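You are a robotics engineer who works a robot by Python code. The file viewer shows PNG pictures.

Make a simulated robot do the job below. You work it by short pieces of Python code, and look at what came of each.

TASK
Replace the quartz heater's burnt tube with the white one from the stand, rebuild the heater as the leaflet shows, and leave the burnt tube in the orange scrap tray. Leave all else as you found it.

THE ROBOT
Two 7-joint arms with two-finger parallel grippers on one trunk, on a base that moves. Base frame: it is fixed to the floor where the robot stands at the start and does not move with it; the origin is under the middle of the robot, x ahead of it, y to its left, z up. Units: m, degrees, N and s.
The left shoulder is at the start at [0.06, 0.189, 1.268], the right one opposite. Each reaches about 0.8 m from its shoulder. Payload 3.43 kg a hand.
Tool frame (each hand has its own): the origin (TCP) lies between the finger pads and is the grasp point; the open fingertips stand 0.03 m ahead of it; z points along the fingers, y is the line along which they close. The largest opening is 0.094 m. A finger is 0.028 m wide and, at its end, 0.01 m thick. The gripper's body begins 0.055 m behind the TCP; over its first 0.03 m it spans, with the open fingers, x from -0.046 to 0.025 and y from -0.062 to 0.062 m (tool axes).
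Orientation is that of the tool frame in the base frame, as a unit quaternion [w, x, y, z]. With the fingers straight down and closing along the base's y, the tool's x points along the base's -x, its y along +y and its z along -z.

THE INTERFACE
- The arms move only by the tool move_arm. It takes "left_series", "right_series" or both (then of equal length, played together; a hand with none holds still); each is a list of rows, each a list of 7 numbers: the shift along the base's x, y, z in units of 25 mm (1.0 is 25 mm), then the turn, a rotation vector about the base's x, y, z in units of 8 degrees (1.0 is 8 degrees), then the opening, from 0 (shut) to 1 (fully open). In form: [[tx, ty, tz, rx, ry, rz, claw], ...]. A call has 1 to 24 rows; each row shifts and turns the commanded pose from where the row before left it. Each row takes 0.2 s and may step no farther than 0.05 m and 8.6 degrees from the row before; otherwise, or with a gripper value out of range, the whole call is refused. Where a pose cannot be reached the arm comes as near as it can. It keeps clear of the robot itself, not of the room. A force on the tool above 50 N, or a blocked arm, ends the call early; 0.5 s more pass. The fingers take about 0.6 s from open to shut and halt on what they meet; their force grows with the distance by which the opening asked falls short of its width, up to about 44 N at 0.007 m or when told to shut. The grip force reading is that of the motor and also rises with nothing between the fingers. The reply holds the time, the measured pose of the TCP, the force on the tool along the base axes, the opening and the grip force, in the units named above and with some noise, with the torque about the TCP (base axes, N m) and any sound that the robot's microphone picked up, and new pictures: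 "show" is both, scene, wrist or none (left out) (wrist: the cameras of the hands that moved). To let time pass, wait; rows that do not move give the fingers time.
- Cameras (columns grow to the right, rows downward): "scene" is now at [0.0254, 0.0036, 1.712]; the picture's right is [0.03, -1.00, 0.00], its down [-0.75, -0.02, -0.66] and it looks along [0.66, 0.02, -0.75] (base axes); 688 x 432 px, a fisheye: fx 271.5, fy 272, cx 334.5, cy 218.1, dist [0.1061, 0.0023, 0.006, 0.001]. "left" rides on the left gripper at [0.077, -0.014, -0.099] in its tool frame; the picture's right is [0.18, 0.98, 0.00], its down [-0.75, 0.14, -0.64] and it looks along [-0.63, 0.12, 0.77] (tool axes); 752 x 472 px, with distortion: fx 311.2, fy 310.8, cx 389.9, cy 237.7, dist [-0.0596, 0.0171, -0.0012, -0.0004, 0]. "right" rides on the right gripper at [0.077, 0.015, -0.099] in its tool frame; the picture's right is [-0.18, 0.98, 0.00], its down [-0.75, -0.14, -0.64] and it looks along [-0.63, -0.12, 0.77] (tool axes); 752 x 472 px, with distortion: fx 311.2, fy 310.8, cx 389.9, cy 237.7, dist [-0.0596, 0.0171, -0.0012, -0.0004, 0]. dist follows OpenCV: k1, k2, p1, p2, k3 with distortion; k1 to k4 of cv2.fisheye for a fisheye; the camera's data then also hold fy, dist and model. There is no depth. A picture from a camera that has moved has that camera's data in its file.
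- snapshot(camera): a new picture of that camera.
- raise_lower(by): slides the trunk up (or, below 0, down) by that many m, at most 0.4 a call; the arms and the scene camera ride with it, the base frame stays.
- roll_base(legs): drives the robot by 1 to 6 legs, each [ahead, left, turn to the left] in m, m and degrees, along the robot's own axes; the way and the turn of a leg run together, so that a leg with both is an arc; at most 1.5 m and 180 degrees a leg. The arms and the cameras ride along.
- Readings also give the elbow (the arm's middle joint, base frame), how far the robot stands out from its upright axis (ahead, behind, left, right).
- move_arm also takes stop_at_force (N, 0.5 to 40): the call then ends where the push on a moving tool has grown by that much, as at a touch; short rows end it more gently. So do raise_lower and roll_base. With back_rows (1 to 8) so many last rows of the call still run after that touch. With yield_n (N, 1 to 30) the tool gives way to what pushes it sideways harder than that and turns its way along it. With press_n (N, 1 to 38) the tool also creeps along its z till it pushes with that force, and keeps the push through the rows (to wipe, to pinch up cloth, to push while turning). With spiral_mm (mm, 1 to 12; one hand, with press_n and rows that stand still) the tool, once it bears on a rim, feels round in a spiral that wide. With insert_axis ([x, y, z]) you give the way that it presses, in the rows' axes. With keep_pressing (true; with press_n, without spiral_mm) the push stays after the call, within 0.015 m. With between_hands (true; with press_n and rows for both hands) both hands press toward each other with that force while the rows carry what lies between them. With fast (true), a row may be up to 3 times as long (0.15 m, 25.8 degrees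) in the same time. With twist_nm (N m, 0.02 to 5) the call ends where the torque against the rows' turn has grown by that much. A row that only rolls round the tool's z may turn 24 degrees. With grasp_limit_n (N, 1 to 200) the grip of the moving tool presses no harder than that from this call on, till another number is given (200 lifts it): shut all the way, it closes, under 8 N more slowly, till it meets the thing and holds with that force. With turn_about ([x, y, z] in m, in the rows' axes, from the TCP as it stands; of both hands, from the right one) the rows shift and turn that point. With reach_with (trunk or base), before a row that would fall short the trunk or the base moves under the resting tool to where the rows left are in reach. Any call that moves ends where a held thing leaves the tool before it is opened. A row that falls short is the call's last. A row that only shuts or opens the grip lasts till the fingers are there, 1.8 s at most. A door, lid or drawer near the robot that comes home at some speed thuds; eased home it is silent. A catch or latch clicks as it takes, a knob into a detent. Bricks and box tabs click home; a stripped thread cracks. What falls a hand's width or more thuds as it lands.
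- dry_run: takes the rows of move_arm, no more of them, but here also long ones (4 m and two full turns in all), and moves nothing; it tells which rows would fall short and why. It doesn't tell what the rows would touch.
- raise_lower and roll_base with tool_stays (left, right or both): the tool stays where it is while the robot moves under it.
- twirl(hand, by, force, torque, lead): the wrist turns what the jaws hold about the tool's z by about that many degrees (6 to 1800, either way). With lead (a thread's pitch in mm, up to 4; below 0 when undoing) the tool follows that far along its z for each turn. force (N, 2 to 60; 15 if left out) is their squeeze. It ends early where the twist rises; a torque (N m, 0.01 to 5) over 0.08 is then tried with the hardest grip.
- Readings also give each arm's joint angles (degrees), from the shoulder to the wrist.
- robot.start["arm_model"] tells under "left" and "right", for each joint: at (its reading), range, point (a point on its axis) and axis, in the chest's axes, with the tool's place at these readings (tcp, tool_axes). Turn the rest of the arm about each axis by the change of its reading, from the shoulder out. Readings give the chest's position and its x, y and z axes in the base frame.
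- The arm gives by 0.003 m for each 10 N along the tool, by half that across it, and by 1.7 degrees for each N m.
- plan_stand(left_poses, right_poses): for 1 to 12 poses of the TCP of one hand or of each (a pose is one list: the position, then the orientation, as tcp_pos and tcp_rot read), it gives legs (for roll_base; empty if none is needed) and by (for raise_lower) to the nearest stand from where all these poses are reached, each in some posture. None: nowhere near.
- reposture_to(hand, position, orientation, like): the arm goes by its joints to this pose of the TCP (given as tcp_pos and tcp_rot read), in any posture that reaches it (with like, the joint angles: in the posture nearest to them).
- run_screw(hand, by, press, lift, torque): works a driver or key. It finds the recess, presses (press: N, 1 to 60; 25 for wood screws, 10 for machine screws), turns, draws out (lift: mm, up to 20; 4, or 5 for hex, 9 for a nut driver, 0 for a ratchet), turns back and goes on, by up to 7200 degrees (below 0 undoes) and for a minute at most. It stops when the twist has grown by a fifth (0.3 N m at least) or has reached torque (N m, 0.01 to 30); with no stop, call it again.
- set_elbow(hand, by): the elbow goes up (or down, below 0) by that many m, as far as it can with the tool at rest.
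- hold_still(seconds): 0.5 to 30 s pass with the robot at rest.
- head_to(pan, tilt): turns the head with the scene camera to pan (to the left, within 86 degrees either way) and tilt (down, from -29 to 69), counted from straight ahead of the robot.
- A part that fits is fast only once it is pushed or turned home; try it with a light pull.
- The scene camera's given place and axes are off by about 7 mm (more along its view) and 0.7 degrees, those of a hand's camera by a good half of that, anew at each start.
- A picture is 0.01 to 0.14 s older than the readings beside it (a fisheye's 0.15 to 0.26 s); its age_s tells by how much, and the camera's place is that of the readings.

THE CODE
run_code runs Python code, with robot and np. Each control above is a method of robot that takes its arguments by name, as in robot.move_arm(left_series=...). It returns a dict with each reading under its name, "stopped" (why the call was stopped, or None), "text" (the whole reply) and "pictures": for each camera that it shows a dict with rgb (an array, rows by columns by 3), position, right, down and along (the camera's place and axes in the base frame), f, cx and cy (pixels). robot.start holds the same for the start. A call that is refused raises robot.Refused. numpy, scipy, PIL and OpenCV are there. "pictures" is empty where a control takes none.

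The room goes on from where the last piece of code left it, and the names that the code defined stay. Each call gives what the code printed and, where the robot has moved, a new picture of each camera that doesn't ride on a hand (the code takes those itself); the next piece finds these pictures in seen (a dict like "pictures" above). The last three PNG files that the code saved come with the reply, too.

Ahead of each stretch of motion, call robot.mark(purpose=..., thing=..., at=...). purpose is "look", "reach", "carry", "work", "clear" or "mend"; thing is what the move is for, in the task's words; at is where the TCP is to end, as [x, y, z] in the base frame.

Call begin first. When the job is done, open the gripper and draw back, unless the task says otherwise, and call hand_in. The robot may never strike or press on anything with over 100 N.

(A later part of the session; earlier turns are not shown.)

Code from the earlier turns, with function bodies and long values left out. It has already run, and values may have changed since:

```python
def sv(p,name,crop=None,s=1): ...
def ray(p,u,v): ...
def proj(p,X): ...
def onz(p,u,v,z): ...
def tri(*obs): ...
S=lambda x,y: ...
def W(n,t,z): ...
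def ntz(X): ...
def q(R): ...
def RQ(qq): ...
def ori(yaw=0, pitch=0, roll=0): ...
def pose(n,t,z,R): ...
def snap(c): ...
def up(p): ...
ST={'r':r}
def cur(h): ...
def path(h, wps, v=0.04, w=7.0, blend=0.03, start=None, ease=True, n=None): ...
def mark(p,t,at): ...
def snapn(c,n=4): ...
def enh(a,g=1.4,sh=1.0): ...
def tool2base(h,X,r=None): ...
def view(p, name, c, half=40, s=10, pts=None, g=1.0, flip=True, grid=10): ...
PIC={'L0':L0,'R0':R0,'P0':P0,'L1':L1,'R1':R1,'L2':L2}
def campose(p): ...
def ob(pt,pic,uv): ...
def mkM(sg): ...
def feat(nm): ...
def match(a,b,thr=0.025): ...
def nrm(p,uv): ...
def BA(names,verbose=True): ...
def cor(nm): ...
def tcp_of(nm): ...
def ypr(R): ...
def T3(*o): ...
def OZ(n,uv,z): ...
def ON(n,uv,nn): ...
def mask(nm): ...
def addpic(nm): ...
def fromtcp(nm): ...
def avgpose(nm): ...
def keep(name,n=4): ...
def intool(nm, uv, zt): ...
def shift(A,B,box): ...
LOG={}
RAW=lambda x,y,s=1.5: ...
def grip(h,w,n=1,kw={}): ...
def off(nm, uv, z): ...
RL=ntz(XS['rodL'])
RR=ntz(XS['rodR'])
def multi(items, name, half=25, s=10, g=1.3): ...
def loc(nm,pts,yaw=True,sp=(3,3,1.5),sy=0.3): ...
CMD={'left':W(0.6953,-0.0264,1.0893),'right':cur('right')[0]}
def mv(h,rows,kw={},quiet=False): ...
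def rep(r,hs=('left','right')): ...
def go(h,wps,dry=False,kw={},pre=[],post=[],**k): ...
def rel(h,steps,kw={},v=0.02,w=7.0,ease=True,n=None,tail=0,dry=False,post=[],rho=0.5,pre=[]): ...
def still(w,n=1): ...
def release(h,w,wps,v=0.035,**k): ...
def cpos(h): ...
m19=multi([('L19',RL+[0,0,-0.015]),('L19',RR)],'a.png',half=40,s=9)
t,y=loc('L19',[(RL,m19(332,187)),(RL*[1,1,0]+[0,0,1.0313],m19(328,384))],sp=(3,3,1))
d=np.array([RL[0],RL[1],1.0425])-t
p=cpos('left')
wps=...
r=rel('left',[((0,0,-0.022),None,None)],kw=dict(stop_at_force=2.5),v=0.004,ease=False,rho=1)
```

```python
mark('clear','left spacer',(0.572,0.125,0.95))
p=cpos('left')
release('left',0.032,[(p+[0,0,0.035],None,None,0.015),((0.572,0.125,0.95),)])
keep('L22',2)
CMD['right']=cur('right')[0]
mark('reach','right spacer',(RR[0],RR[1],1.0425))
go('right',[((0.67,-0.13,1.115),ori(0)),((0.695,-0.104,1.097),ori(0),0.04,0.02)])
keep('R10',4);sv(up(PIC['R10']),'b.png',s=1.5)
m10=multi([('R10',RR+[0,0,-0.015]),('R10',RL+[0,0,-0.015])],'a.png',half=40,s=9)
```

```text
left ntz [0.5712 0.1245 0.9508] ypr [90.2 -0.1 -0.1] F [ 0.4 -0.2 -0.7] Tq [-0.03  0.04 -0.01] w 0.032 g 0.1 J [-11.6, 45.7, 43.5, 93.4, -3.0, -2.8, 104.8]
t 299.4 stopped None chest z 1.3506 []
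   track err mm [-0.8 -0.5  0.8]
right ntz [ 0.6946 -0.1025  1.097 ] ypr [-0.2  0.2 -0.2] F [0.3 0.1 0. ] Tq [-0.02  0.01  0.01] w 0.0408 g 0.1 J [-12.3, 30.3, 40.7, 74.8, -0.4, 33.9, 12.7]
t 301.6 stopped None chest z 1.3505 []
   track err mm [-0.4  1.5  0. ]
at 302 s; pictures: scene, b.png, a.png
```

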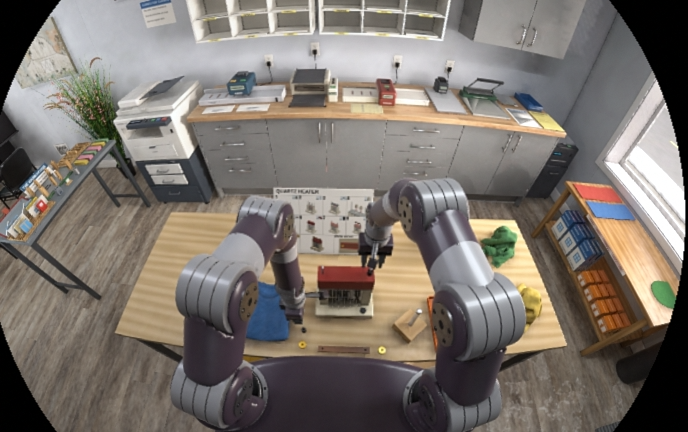

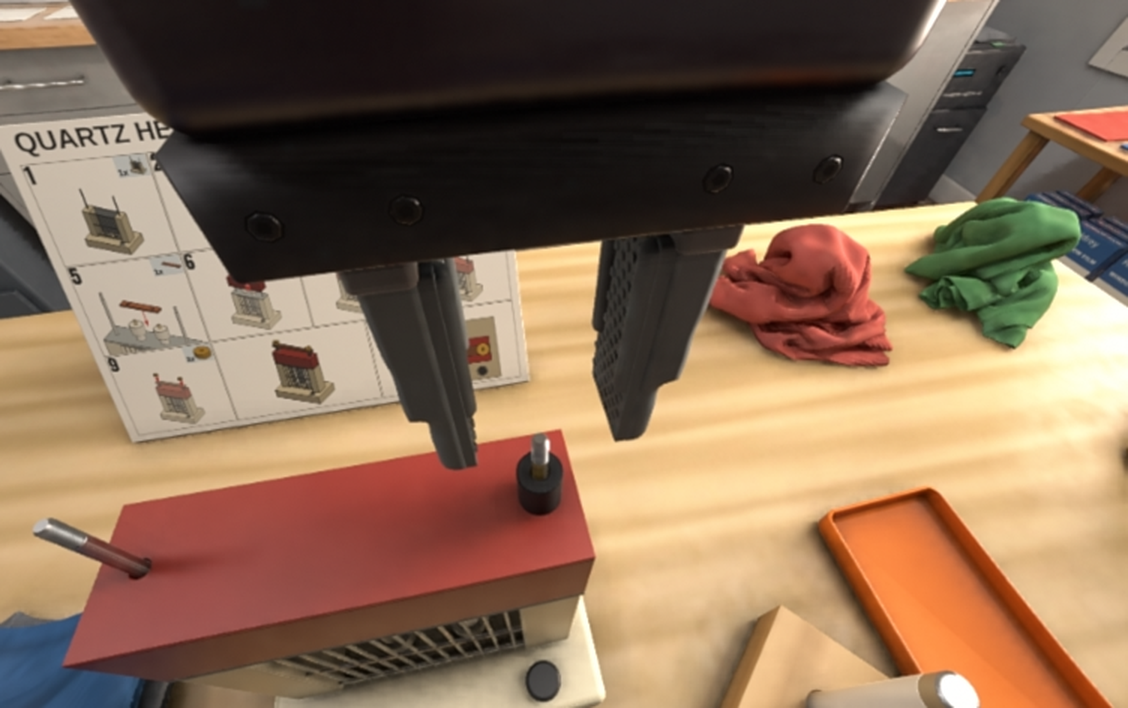

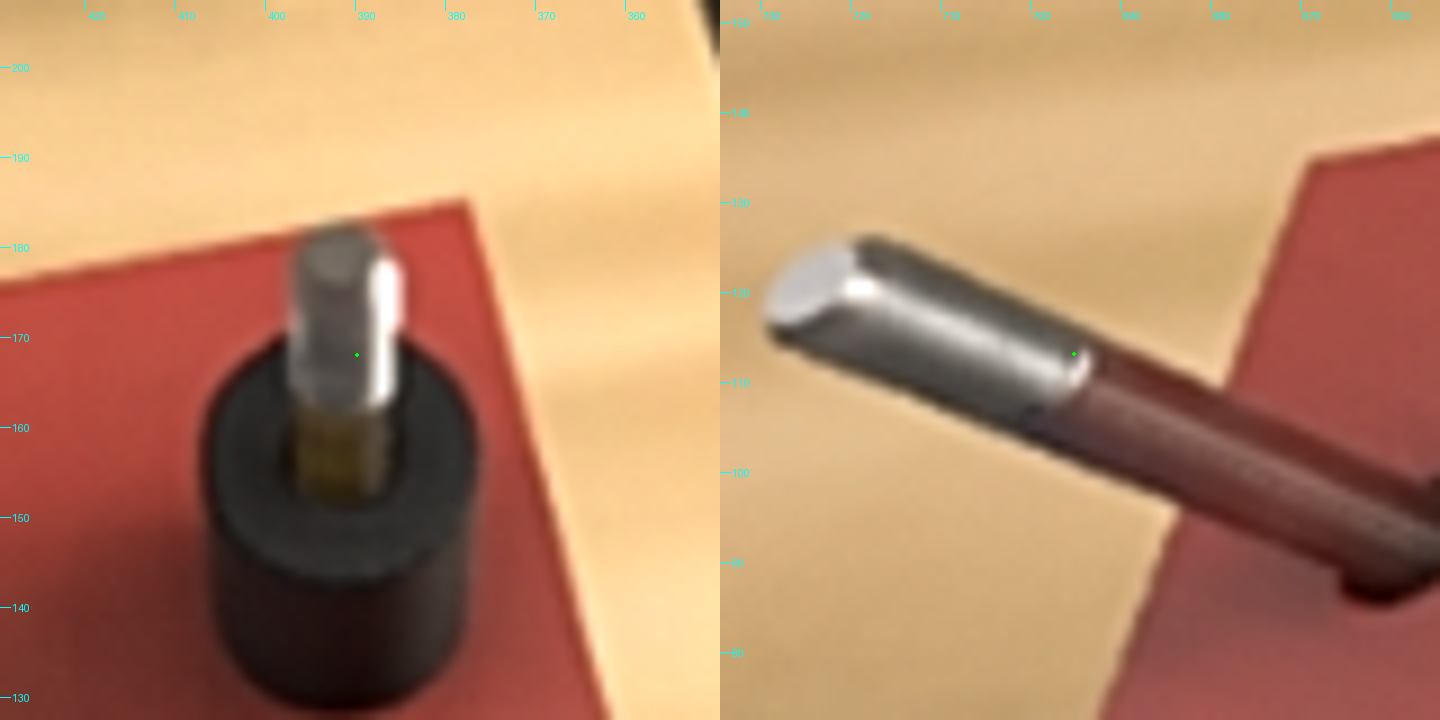

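```python
t,y=loc('R10',[(RR,m10(339,252)),(RL,m10(810,283))])
dd=t-ntz(tcp_of('R10')[0])
for nm,uv in dict(BR=m10(468,200),BL=m10(1308,158),FL=RAW(63,665),FR=RAW(596,556)).items(): print(nm,OZ('R10',uv,1.0085-dd[2])+dd)
print('stand',[OZ('R9',RAW(*uv),0.81) for uv in((583,688),(489,602),(563,512),(652,580))])
d=np.array([RR[0],RR[1],1.0425])-t
r=rel('right',[((d[0],d[1],-0.015),None,0.036),(d,None,0.028)],v=0.014,post=still(0,3),kw=dict(grasp_limit_n=15))
keep('R11',3);LOG['spR_on']=ST['r'];iR11=view(cor('R11'),'a.png',(392,225),(70,70),7,g=1.3)
assert 0.015<r['right_gripper_width']<0.02 and np.linalg.norm(r['right_ft_force'])<5
mark('carry','right spacer',(0.56,-0.16,0.803))
p=cpos('right')
wps=[(p+[0,0,0.062],None,None,0.013),((0.655,-0.125,1.115),),((0.58,-0.155,1.06),),((0.56,-0.16,0.94),),((0.56,-0.16,0.817),ori(0))]
go('right',wps)
r=rel('right',[((0,0,-0.022),None,None)],kw=dict(stop_at_force=2.5),v=0.004,ease=False,rho=1)
keep('R12',2);LOG['spR_tab']=ST['r'];sv(up(PIC['R12']),'b.png',s=1.5)
```

```text
loc R10 corr mm/deg [ 1.29 -1.34 -0.15  0.04] res px [ 0.  0. -0. -0.] tcp [ 0.6961 -0.1046  1.0966] ypr [-0.1798  0.19   -0.15  ]
BR [ 0.7241 -0.1199  1.0085]
BL [0.7224 0.0683 1.0085]
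FL [0.6652 0.0674 1.0085]
FR [ 0.667  -0.1209  1.0085]
stand [array([ 0.5293, -0.2683,  0.81  ]), array([ 0.5955, -0.2112,  0.81  ]), array([ 0.6536, -0.281 ,  0.81  ]), array([ 0.5875, -0.3376,  0.81  ])]
right ntz [ 0.6937 -0.103   1.0423] ypr [-0.2 -0.2 -0.2] F [ 0.4 -0.3 -0.2] Tq [0.02 0.01 0.  ] w 0.0173 g 12.6 J [-12.3, 38.2, 42.1, 70.7, -0.5, 29.0, 12.9]
t 304.6 stopped None chest z 1.3505 []
   track err mm [-0.6  0.1 -0.6]
right ntz [ 0.5589 -0.1598  0.8174] ypr [-0.2 -0.   0. ] F [ 0.1  0.2 -0.7] Tq [0.   0.   0.01] w 0.0173 g 12.4 J [-6.8, 56.6, 69.4, 53.1, -3.8, 0.7, 10.7]
t 308.2 stopped None chest z 1.3262 []
   track err mm [-1.1  0.2  0.4]
right ntz [ 0.561  -0.1595  0.8018] ypr [-0.2  0.1 -0. ] F [-0.3  0.4  0.4] Tq [-0.   -0.01 -0.03] w 0.0173 g 12.0 J [-6.7, 60.9, 67.5, 50.7, -4.9, 0.6, 11.6]
t 309.9 stopped stopped in row 6 (right hand): the force on the tool changed by as much as was asked; the commanded pose now lies on the row's line, as far along as the tool got chest z 1.3262 []
   track err mm [0. 0. 0.]
at 310 s; pictures: scene, a.png, b.png
```

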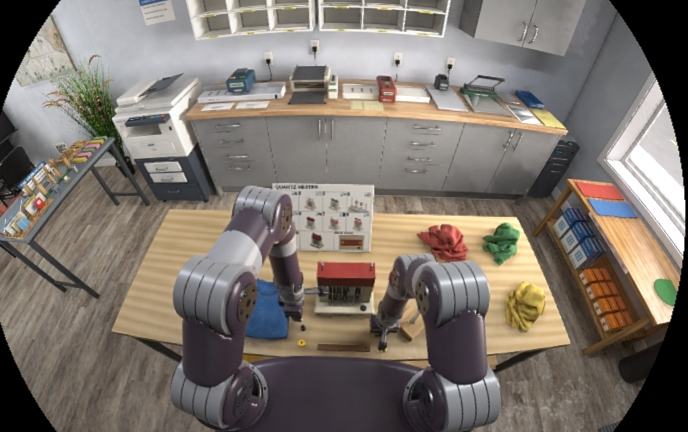

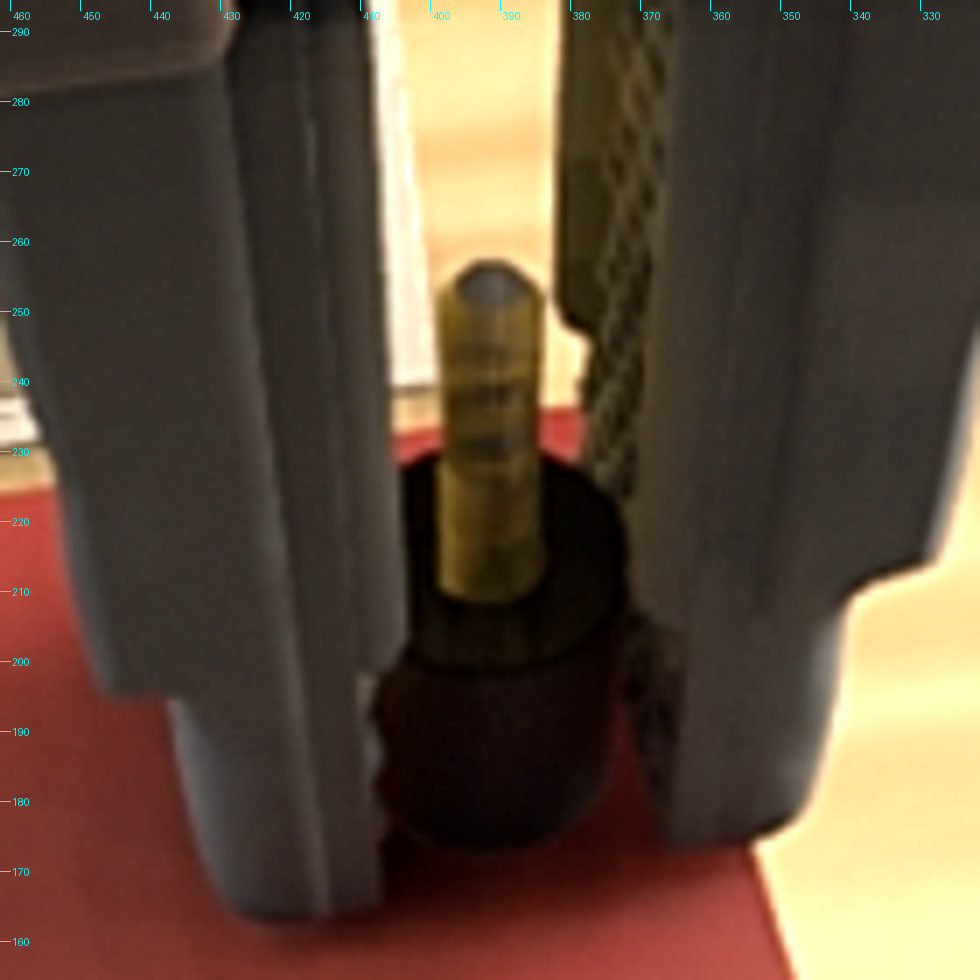

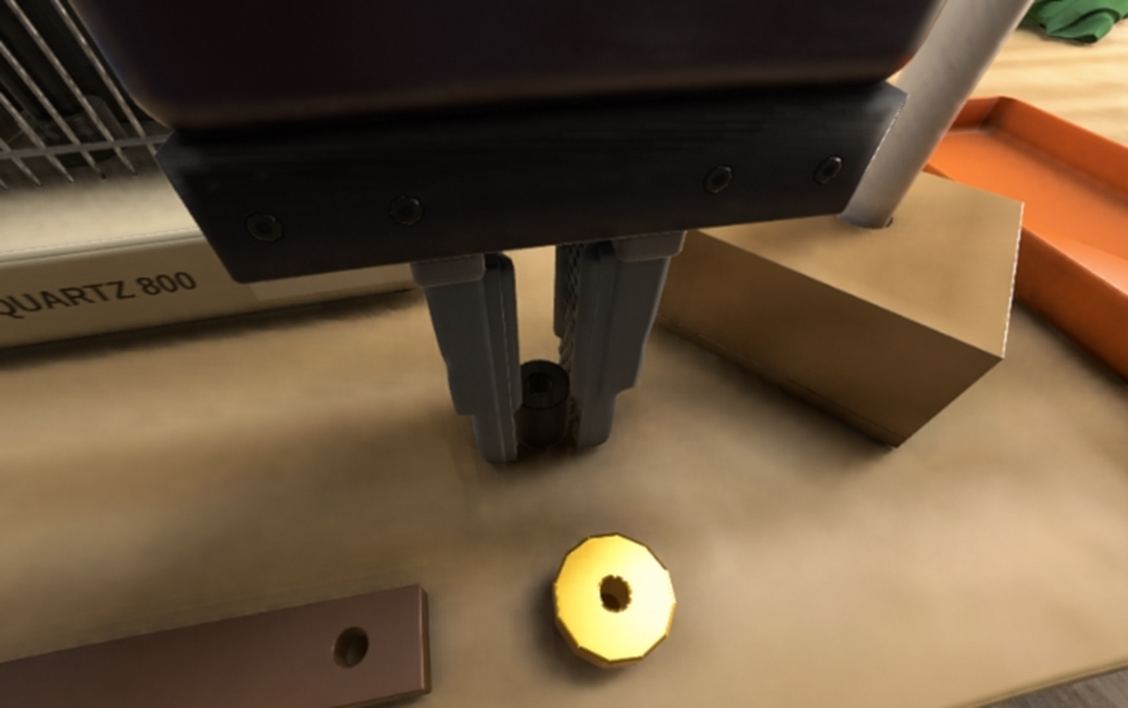

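```python
mark('clear','right spacer',(0.59,-0.25,1.10))
p=cpos('right')
release('right',0.032,[(p+[0,0,0.035],None,None,0.015),((0.56,-0.17,0.99),),((0.59,-0.25,1.10),None,0.05)])
CMD['left']=cur('left')[0]
mark('reach','red hood',(0.6947,-0.0263,1.012))
wps=[((0.59,0.10,1.06),ori(90.6),0.06),((0.64,0.02,1.105),None,0.075),((0.6935,-0.0245,1.085),None,0.08)]
go('left',wps+[((0.6935,-0.0245,1.012),),((0.6935,-0.0245,1.135),)],dry=True);go('left',wps)
keep('L23',4);sv(up(PIC['L23']),'b.png',s=1.5)
m23=multi([('L23',RL),('L23',RR)],'a.png',half=28,s=12)
```

```text
right ntz [ 0.5895 -0.2523  1.1015] ypr [-0.1  0.3  0.4] F [ 0.5  0.7 -0.1] Tq [-0.02 -0.01 -0.01] w 0.0504 g 0.0 J [11.1, 23.5, 36.9, 106.8, 2.0, 12.3, -13.1]
t 315.2 stopped None chest z 1.3721 []
   track err mm [-0.5 -2.3  1.5]
14 every row is in reach
left ntz [ 0.6926 -0.0239  1.0856] ypr [90.5  0.1  0.1] F [ 0.3 -0.6  0.5] Tq [-0.    0.02  0.  ] w 0.0803 g 0.1 J [-26.8, 49.4, 21.0, 75.9, 0.0, 33.8, 117.5]
t 318.3 stopped None chest z 1.3738 []
   track err mm [-0.9  0.6  0.6]
at 318 s; pictures: scene, b.png, a.png
```

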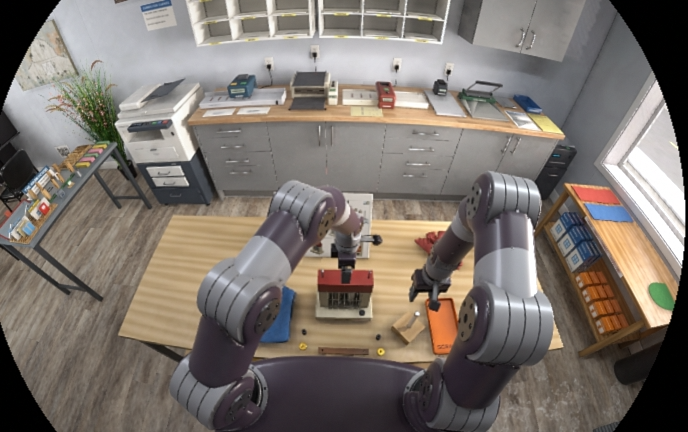

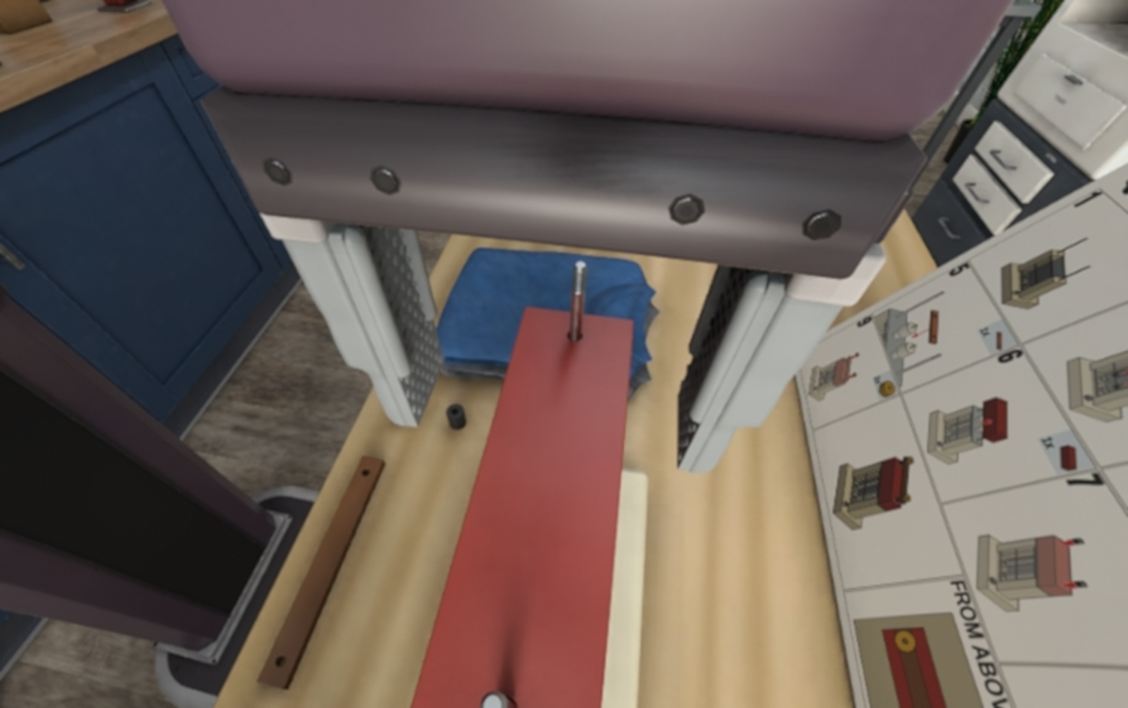

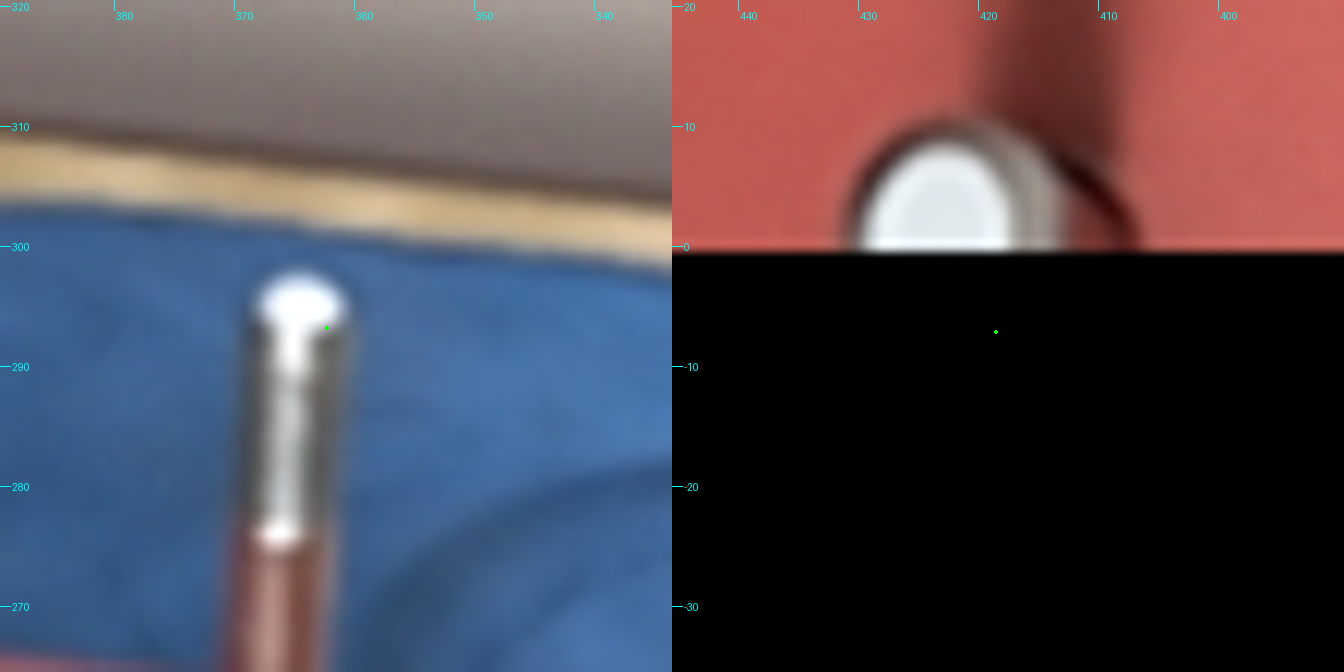

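```python
t,y=loc('L23',[(RL,m23(301,302)),(RR,m23(941,224))])
d=np.array([0.6948,-0.034,1.012])-t
r=rel('left',[((d[0],d[1],-0.035),None,0.078),(d,None,0.068)],v=0.018,post=still(0,3),kw=dict(grasp_limit_n=20))
keep('L24',3);LOG['hood_on']=ST['r'];sv(up(PIC['L24']),'b.png',s=1.5)
```

```text
loc L23 corr mm/deg [ 1.93 -2.14  0.22  0.16] res px [ 0.1  0.  -0.  -0. ] tcp [ 0.6948 -0.0262  1.0866] ypr [90.6371  0.07    0.13  ]
left ntz [ 0.6935 -0.0324  1.0097] ypr [90.5 -0.1  0.1] F [-0.6  0.7  0.8] Tq [-0.03  0.03 -0.04] w 0.0622 g 17.5 J [-27.5, 60.3, 21.4, 68.5, 0.4, 29.8, 117.8]
t 321.0 stopped None chest z 1.3676 []
   track err mm [ 0.5 -0.5 -1. ]
at 321 s; pictures: scene, b.png
```

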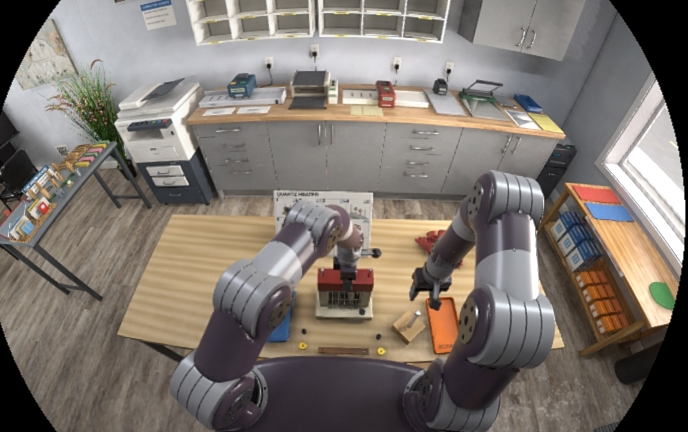

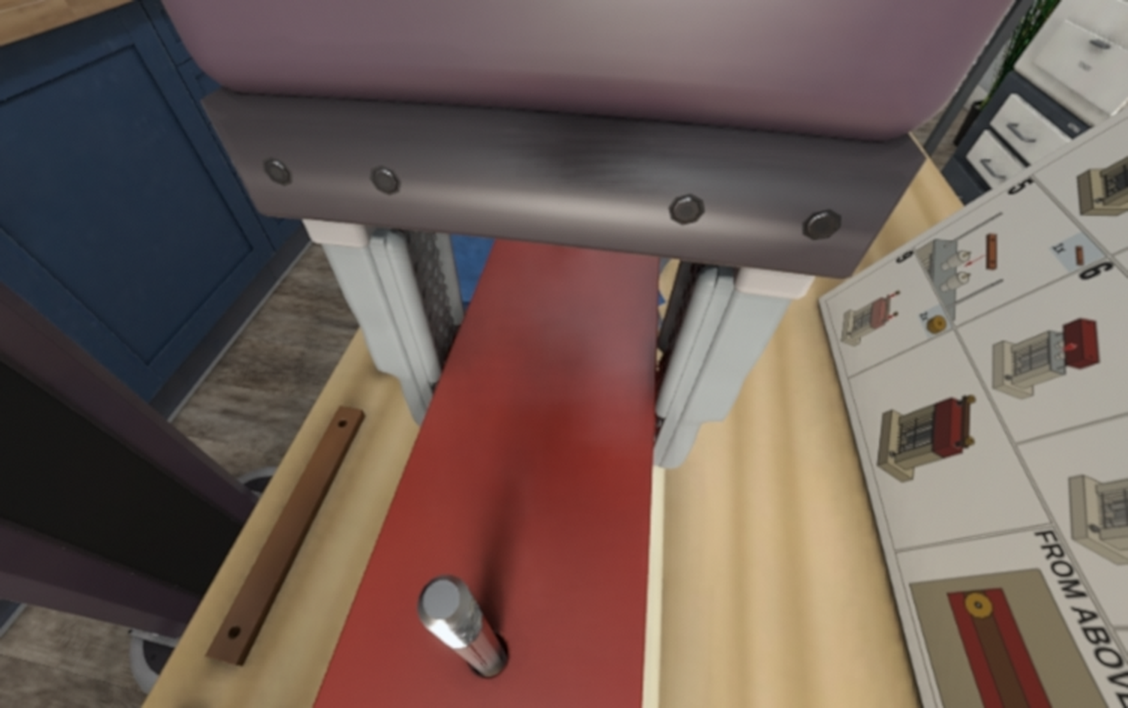

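```python
mark('carry','red hood',(0.565,-0.033,0.83))
r=rel('left',[((0,0,0.05),None,None,0.008),((0,0,0.118),None,None,0.016)],rho=1,kw=dict(stop_at_force=10))
keep('L25',3);keep('R13',3);LOG['hood_up']=ST['r'];sv(up(PIC['L25']),'b.png',s=1.5);sv(up(PIC['R13']),'a.png',(0,120,330,430),3.5)
```

```text
left ntz [ 0.6921 -0.0315  1.1293] ypr [90.5 -0.1  0.1] F [-0.6 -0.9 -1.3] Tq [-0.02 -0.02  0.04] w 0.0622 g 17.8 J [-27.6, 43.7, 19.6, 77.8, 0.3, 39.0, 118.0]
t 326.1 stopped None chest z 1.3676 []
   track err mm [-0.9  0.5  0.6]
at 326 s; pictures: scene, b.png, a.png
```

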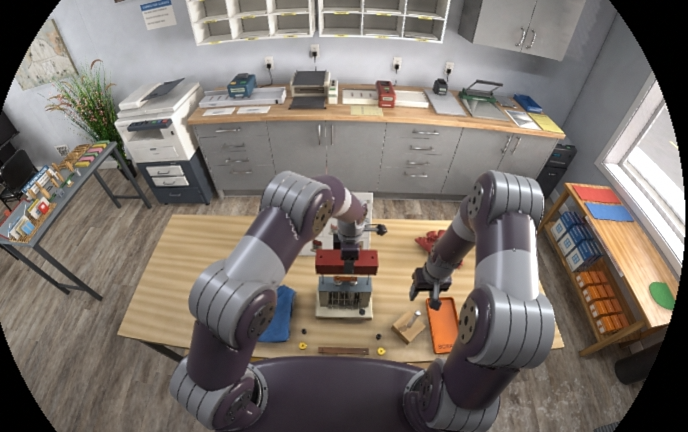

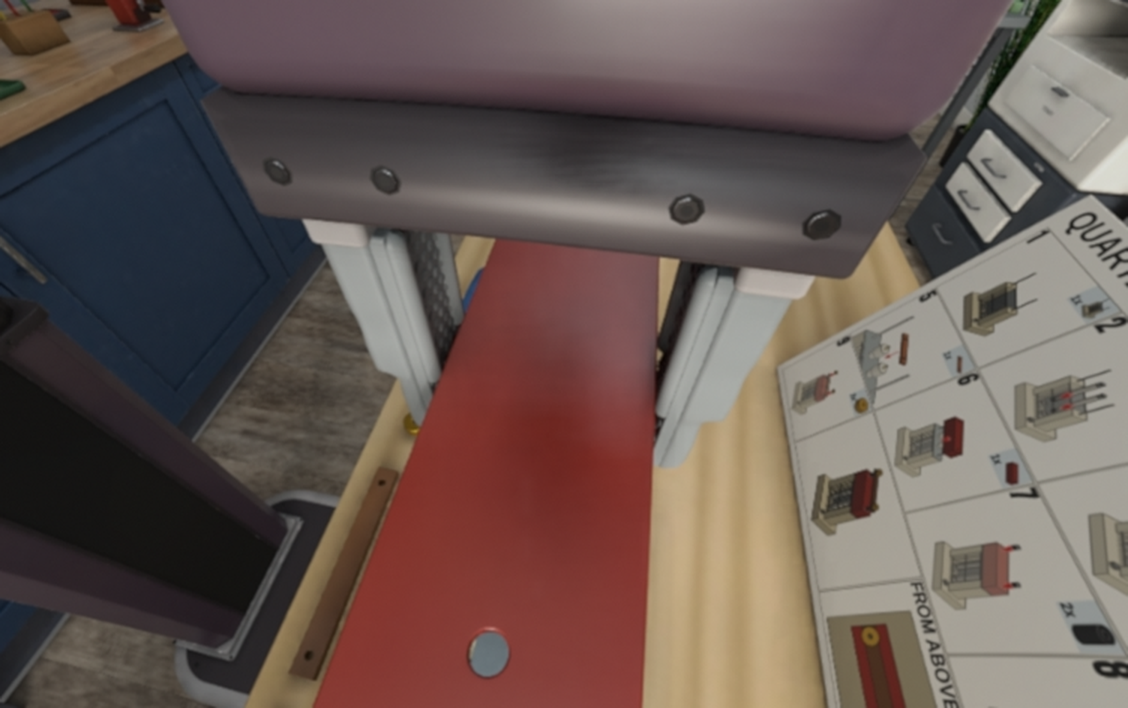

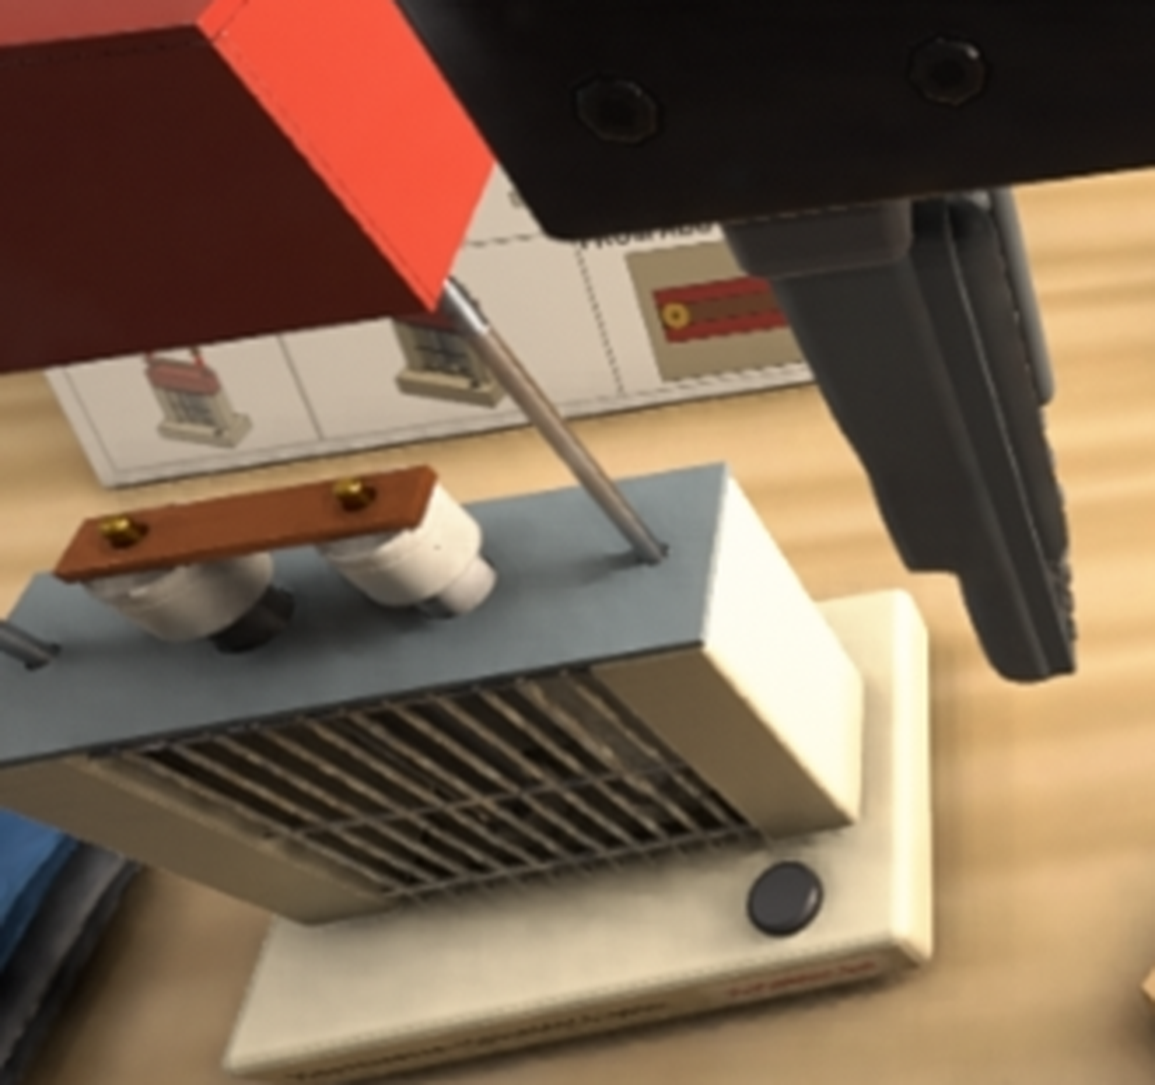

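```python
wps=[((0.66,-0.032,1.135),),((0.59,-0.032,1.10),),((0.56,-0.032,1.0),),((0.56,-0.032,0.845),ori(90))]
go('left',wps,dry=True);go('left',wps)
r=rel('left',[((0,0,-0.028),None,None)],kw=dict(stop_at_force=3),v=0.004,ease=False,rho=1)
keep('L26',2);keep('R14',4);LOG['hood_tab']=ST['r'];sv(up(PIC['L26']),'b.png',s=1.5)
iR14=view(cor('R14'),'a.png',(650,205),(100,65),7,g=1.0)
```

```text
11 every row is in reach
left ntz [ 0.5591 -0.0323  0.8449] ypr [90.   0.2  0.1] F [ 0.1 -0.4 -1.3] Tq [ 0.02 -0.02 -0.02] w 0.0622 g 18.6 J [-38.0, 74.8, 34.3, 65.6, -1.3, 5.4, 129.5]
t 328.7 stopped None chest z 1.3591 []
   track err mm [-0.9 -0.3 -0.1]
left ntz [ 0.559  -0.0319  0.8274] ypr [90.   0.2  0.1] F [-0.4 -0.1 -0.7] Tq [0.06 0.09 0.01] w 0.0622 g 17.9 J [-37.8, 78.9, 33.1, 62.2, -1.1, 5.9, 129.1]
t 330.5 stopped stopped in row 6 (left hand): the force on the tool changed by as much as was asked; the commanded pose now lies on the row's line, as far along as the tool got chest z 1.359 []
   track err mm [0. 0. 0.]
at 330 s; pictures: scene, b.png, a.png
```

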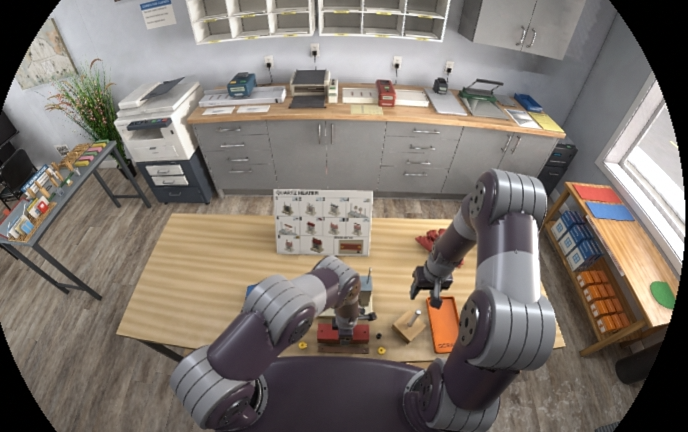

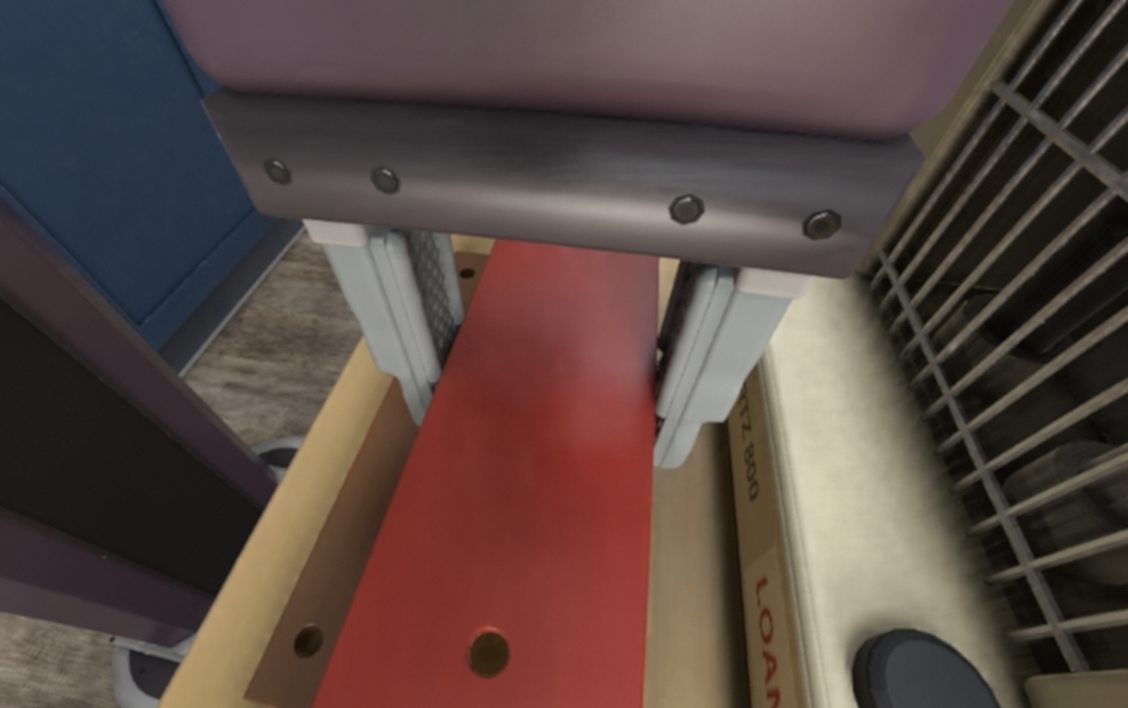

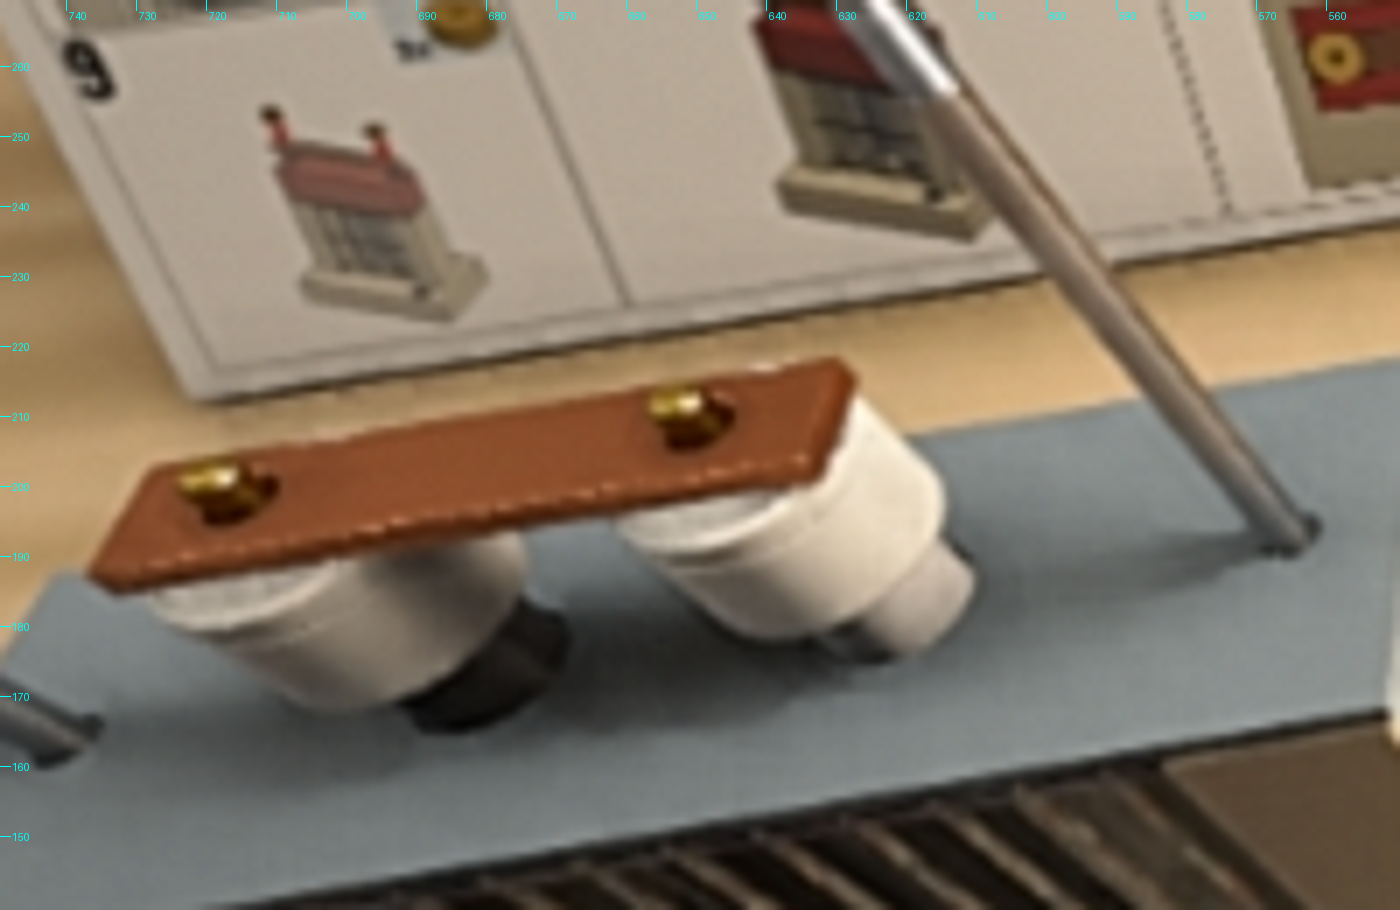

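```python
for nm,(uv,nn) in dict(pinL=((208,478),.6943),pinR=((675,403),.695),holeL=((235,494),.6943),holeR=((695,420),.695),rodRb=((1290,532),.6956),rodLb=((65,740),.6937),tubeLb=((487,665),.6943),tubeRb=((905,605),.695)).items(): print(nm,ON('R14',iR14(*uv),nn))
zl=ON('R14',iR14(695,420),.695)[2]
print([OZ('R14',iR14(*uv),zl) for uv in ((88,572),(152,468),(836,356),(800,461))])
mark('reach','copper link',(0.6946,-0.0263,zl+0.025))
p=cpos('left')
wps=[(p+[0,0,0.05],None,None,0.018),((0.57,-0.03,0.99),None,0.06),((0.62,-0.027,1.075),None,0.045),((0.675,-0.025,1.085),),((0.6930,-0.0245,1.065),ori(90.6),0.04,0.02)]
release('left',0.076,wps)
keep('L27',5);sv(up(PIC['L27']),'b.png',s=1.5)
iL27=view(cor('L27'),'a.png',(392,165),(70,90),6)
```

```text
pinL [0.6943 0.002  0.9971]
pinR [ 0.695  -0.0506  0.997 ]
holeL [0.6943 0.0017 0.9936]
holeR [ 0.695  -0.0507  0.9934]
rodRb [ 0.6956 -0.1035  0.9519]
rodLb [0.6937 0.0545 0.9515]
tubeLb [0.6943 0.0015 0.9523]
tubeRb [ 0.695  -0.0513  0.95  ]
[array([0.686 , 0.0139, 0.9934]), array([0.7006, 0.0141, 0.9934]), array([ 0.7019, -0.0652,  0.9934]), array([ 0.6861, -0.0657,  0.9934])]
left ntz [ 0.6916 -0.0234  1.0645] ypr [90.6  0.2 -0. ] F [ 0.6 -0.5  0.3] Tq [-0.    0.03  0.03] w 0.0397 g 0.0 J [-26.8, 49.2, 23.6, 73.8, -0.1, 33.4, 117.6]
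t 334.4 stopped None chest z 1.359 []
   track err mm [-1.4  1.1 -0.5]
at 334 s; pictures: scene, b.png, a.png
```

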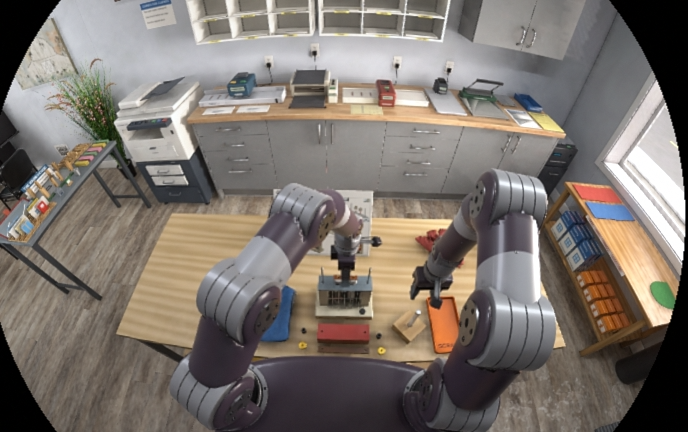

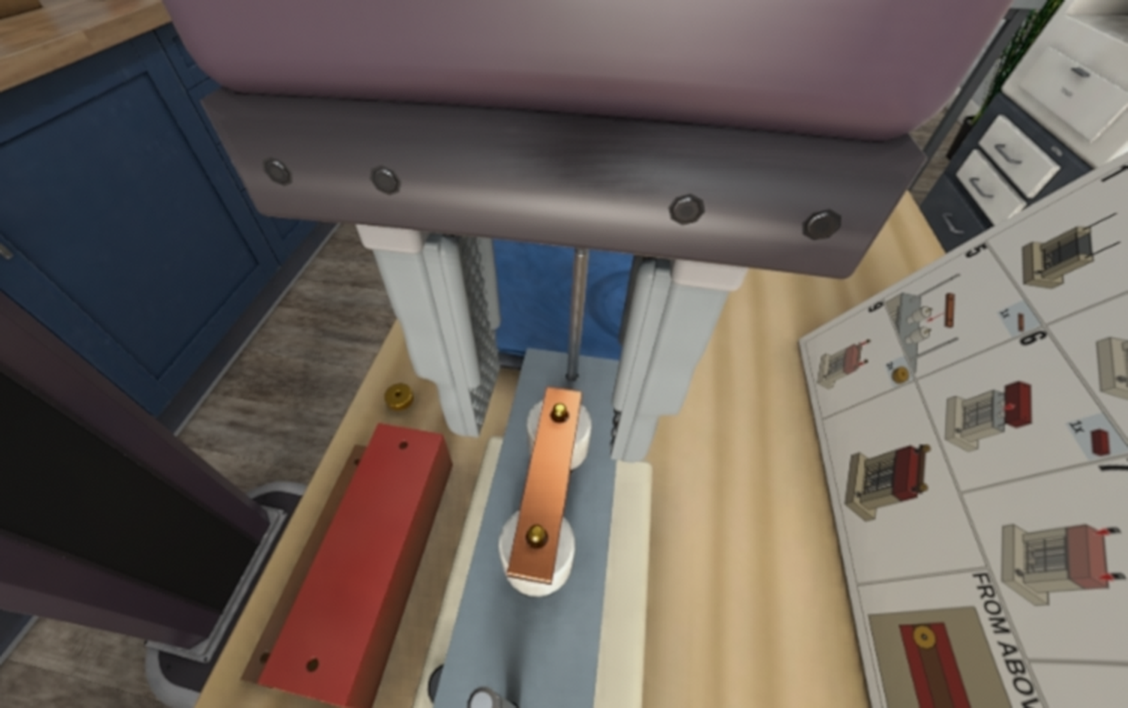

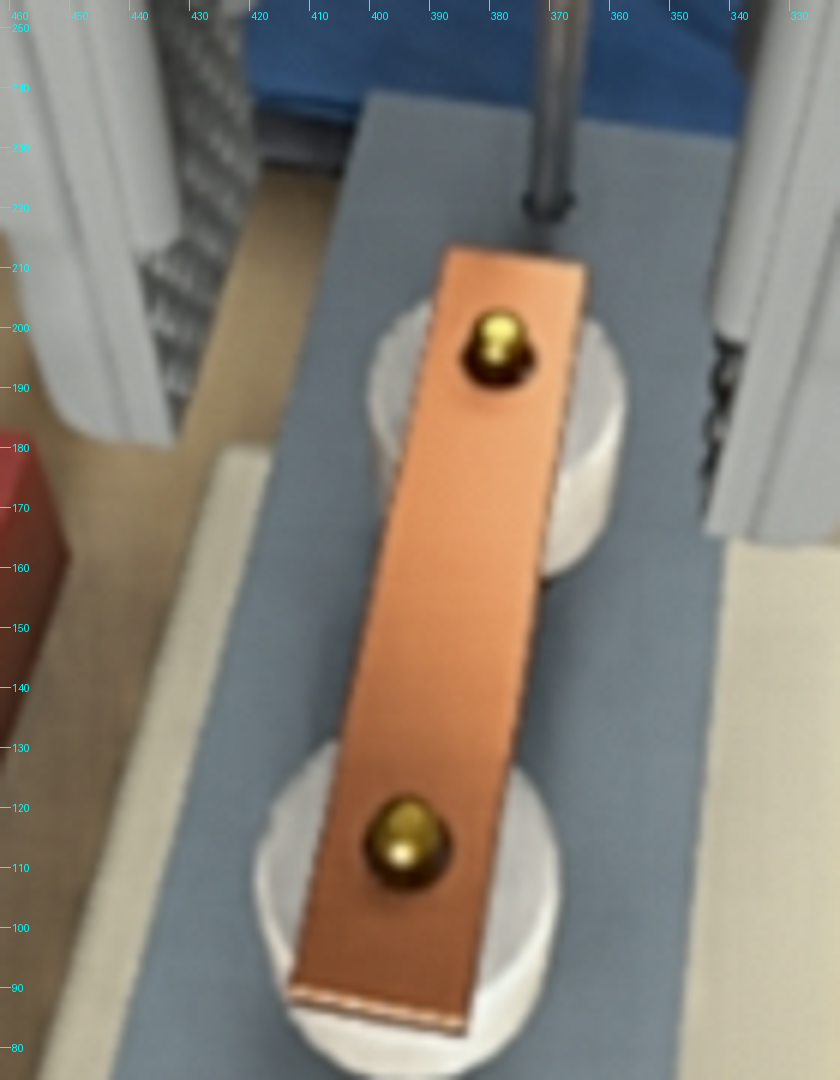

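```python
m27=multi([('L27',RR)],'c.png',half=28,s=12)
PL=np.array([0,0,0.9515])
t,y=loc('L27',[(RL*[1,1,0]+PL,iL27(548,204)),(RR,RAW(484,702))])
dd=t-ntz(tcp_of('L27')[0])
O=lambda uv,z:OZ('L27',iL27(*uv),z-dd[2])+dd
print('link',[O(uv,0.9935) for uv in ((449,246),(587,264),(293,984),(467,1020))])
print('holes',O((498,357),.9935),O((408,847),.9935),'pins',O((500,327),.997),O((409,828),.997))
def circ(pts):
    P=np.array(pts)[:,:2];A=np.c_[2*P,np.ones(len(P))];s=np.linalg.lstsq(A,(P**2).sum(1),rcond=None)[0];return s[:2],np.sqrt(s[2]+s[:2]@s[:2])
print('capR',circ([O(uv,0.9905) for uv in ((255,875),(285,785),(335,742),(515,768),(552,830),(560,890),(530,960),(280,960))]))
print('capL',circ([O(uv,0.9905) for uv in ((367,395),(385,335),(430,299),(585,317),(620,365),(626,405),(600,460),(385,445))]))
print(T3(('L27',iL27(500,327)),('R14',iR14(208,478))),T3(('L27',iL27(409,828)),('R14',iR14(675,403))))
print(T3(('L27',iL27(293,984)),('R14',iR14(800,461))),T3(('L27',iL27(467,1020)),('R14',iR14(836,356))),T3(('L27',iL27(449,246)),('R14',iR14(88,572))))
```

```text
loc L27 corr mm/deg [ 1.96 -2.19 -0.91 -0.1 ] res px [-0.1 -0.1  0.   0. ] tcp [ 0.6945 -0.0259  1.0641] ypr [90.5152  0.12   -0.02  ]
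link [array([0.6863, 0.0127, 0.9935]), array([0.7017, 0.0132, 0.9935]), array([ 0.6874, -0.0661,  0.9935]), array([ 0.7026, -0.0661,  0.9935])]
holes [ 0.6941 -0.0005  0.9935] [ 0.6948 -0.0528  0.9935] pins [0.694 0.001 0.997] [ 0.6948 -0.0522  0.997 ]
capR (array([ 0.6949, -0.0537]), np.float64(0.013654726773360978))
capL (array([ 0.6944, -0.0027]), np.float64(0.013708851858295444))
(array([0.6926, 0.0012, 0.999 ]), [0.0011, 0.0011]) (array([ 0.6934, -0.0511,  0.9985]), [0.0009, 0.0009])
(array([ 0.6859, -0.0645,  0.9933]), [0.001, 0.001]) (array([ 0.7011, -0.0646,  0.9939]), [0.001, 0.001]) (array([0.6848, 0.0136, 0.9948]), [0.001, 0.001])
at 334 s; pictures: c.png
```

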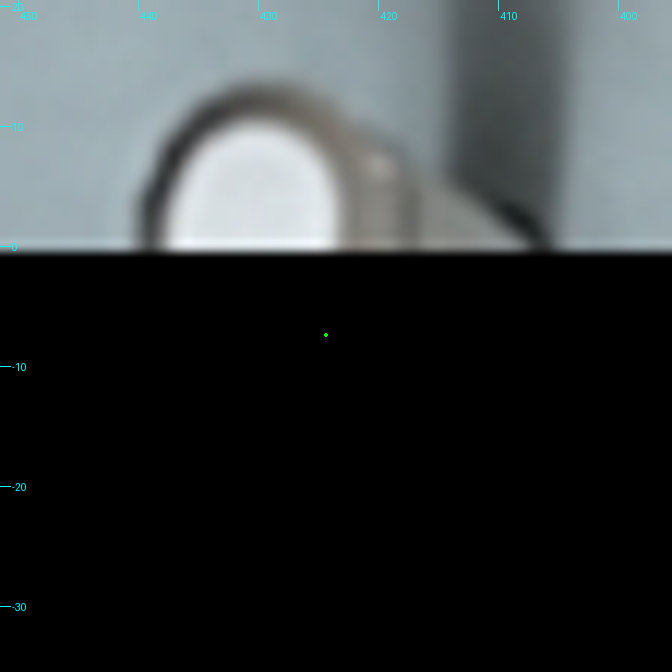

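```python
d=np.array([0.6945,-0.0266,1.0175])-t
r=rel('left',[((d[0],d[1],-0.02),None,0.034),(d,None,0.026)],v=0.013,post=still(0,3),kw=dict(grasp_limit_n=15))
keep('L28',5);keep('R15',3);LOG['link_on']=ST['r']
iL28=view(cor('L28'),'a.png',(392,190),(70,90),6);iR15=view(cor('R15'),'b.png',(650,205),(100,65),7,g=1.0)
```

```text
left ntz [ 0.6921 -0.0238  1.0199] ypr [90.7 -0.2 -0.1] F [ 0.3 -0.3 -0.5] Tq [-0.06  0.01 -0.01] w 0.0153 g 12.4 J [-26.8, 54.7, 24.4, 70.5, 0.3, 30.1, 117.3]
t 337.3 stopped None chest z 1.3542 []
   track err mm [-0.2  0.8  1.7]
at 337 s; pictures: scene, a.png, b.png
```

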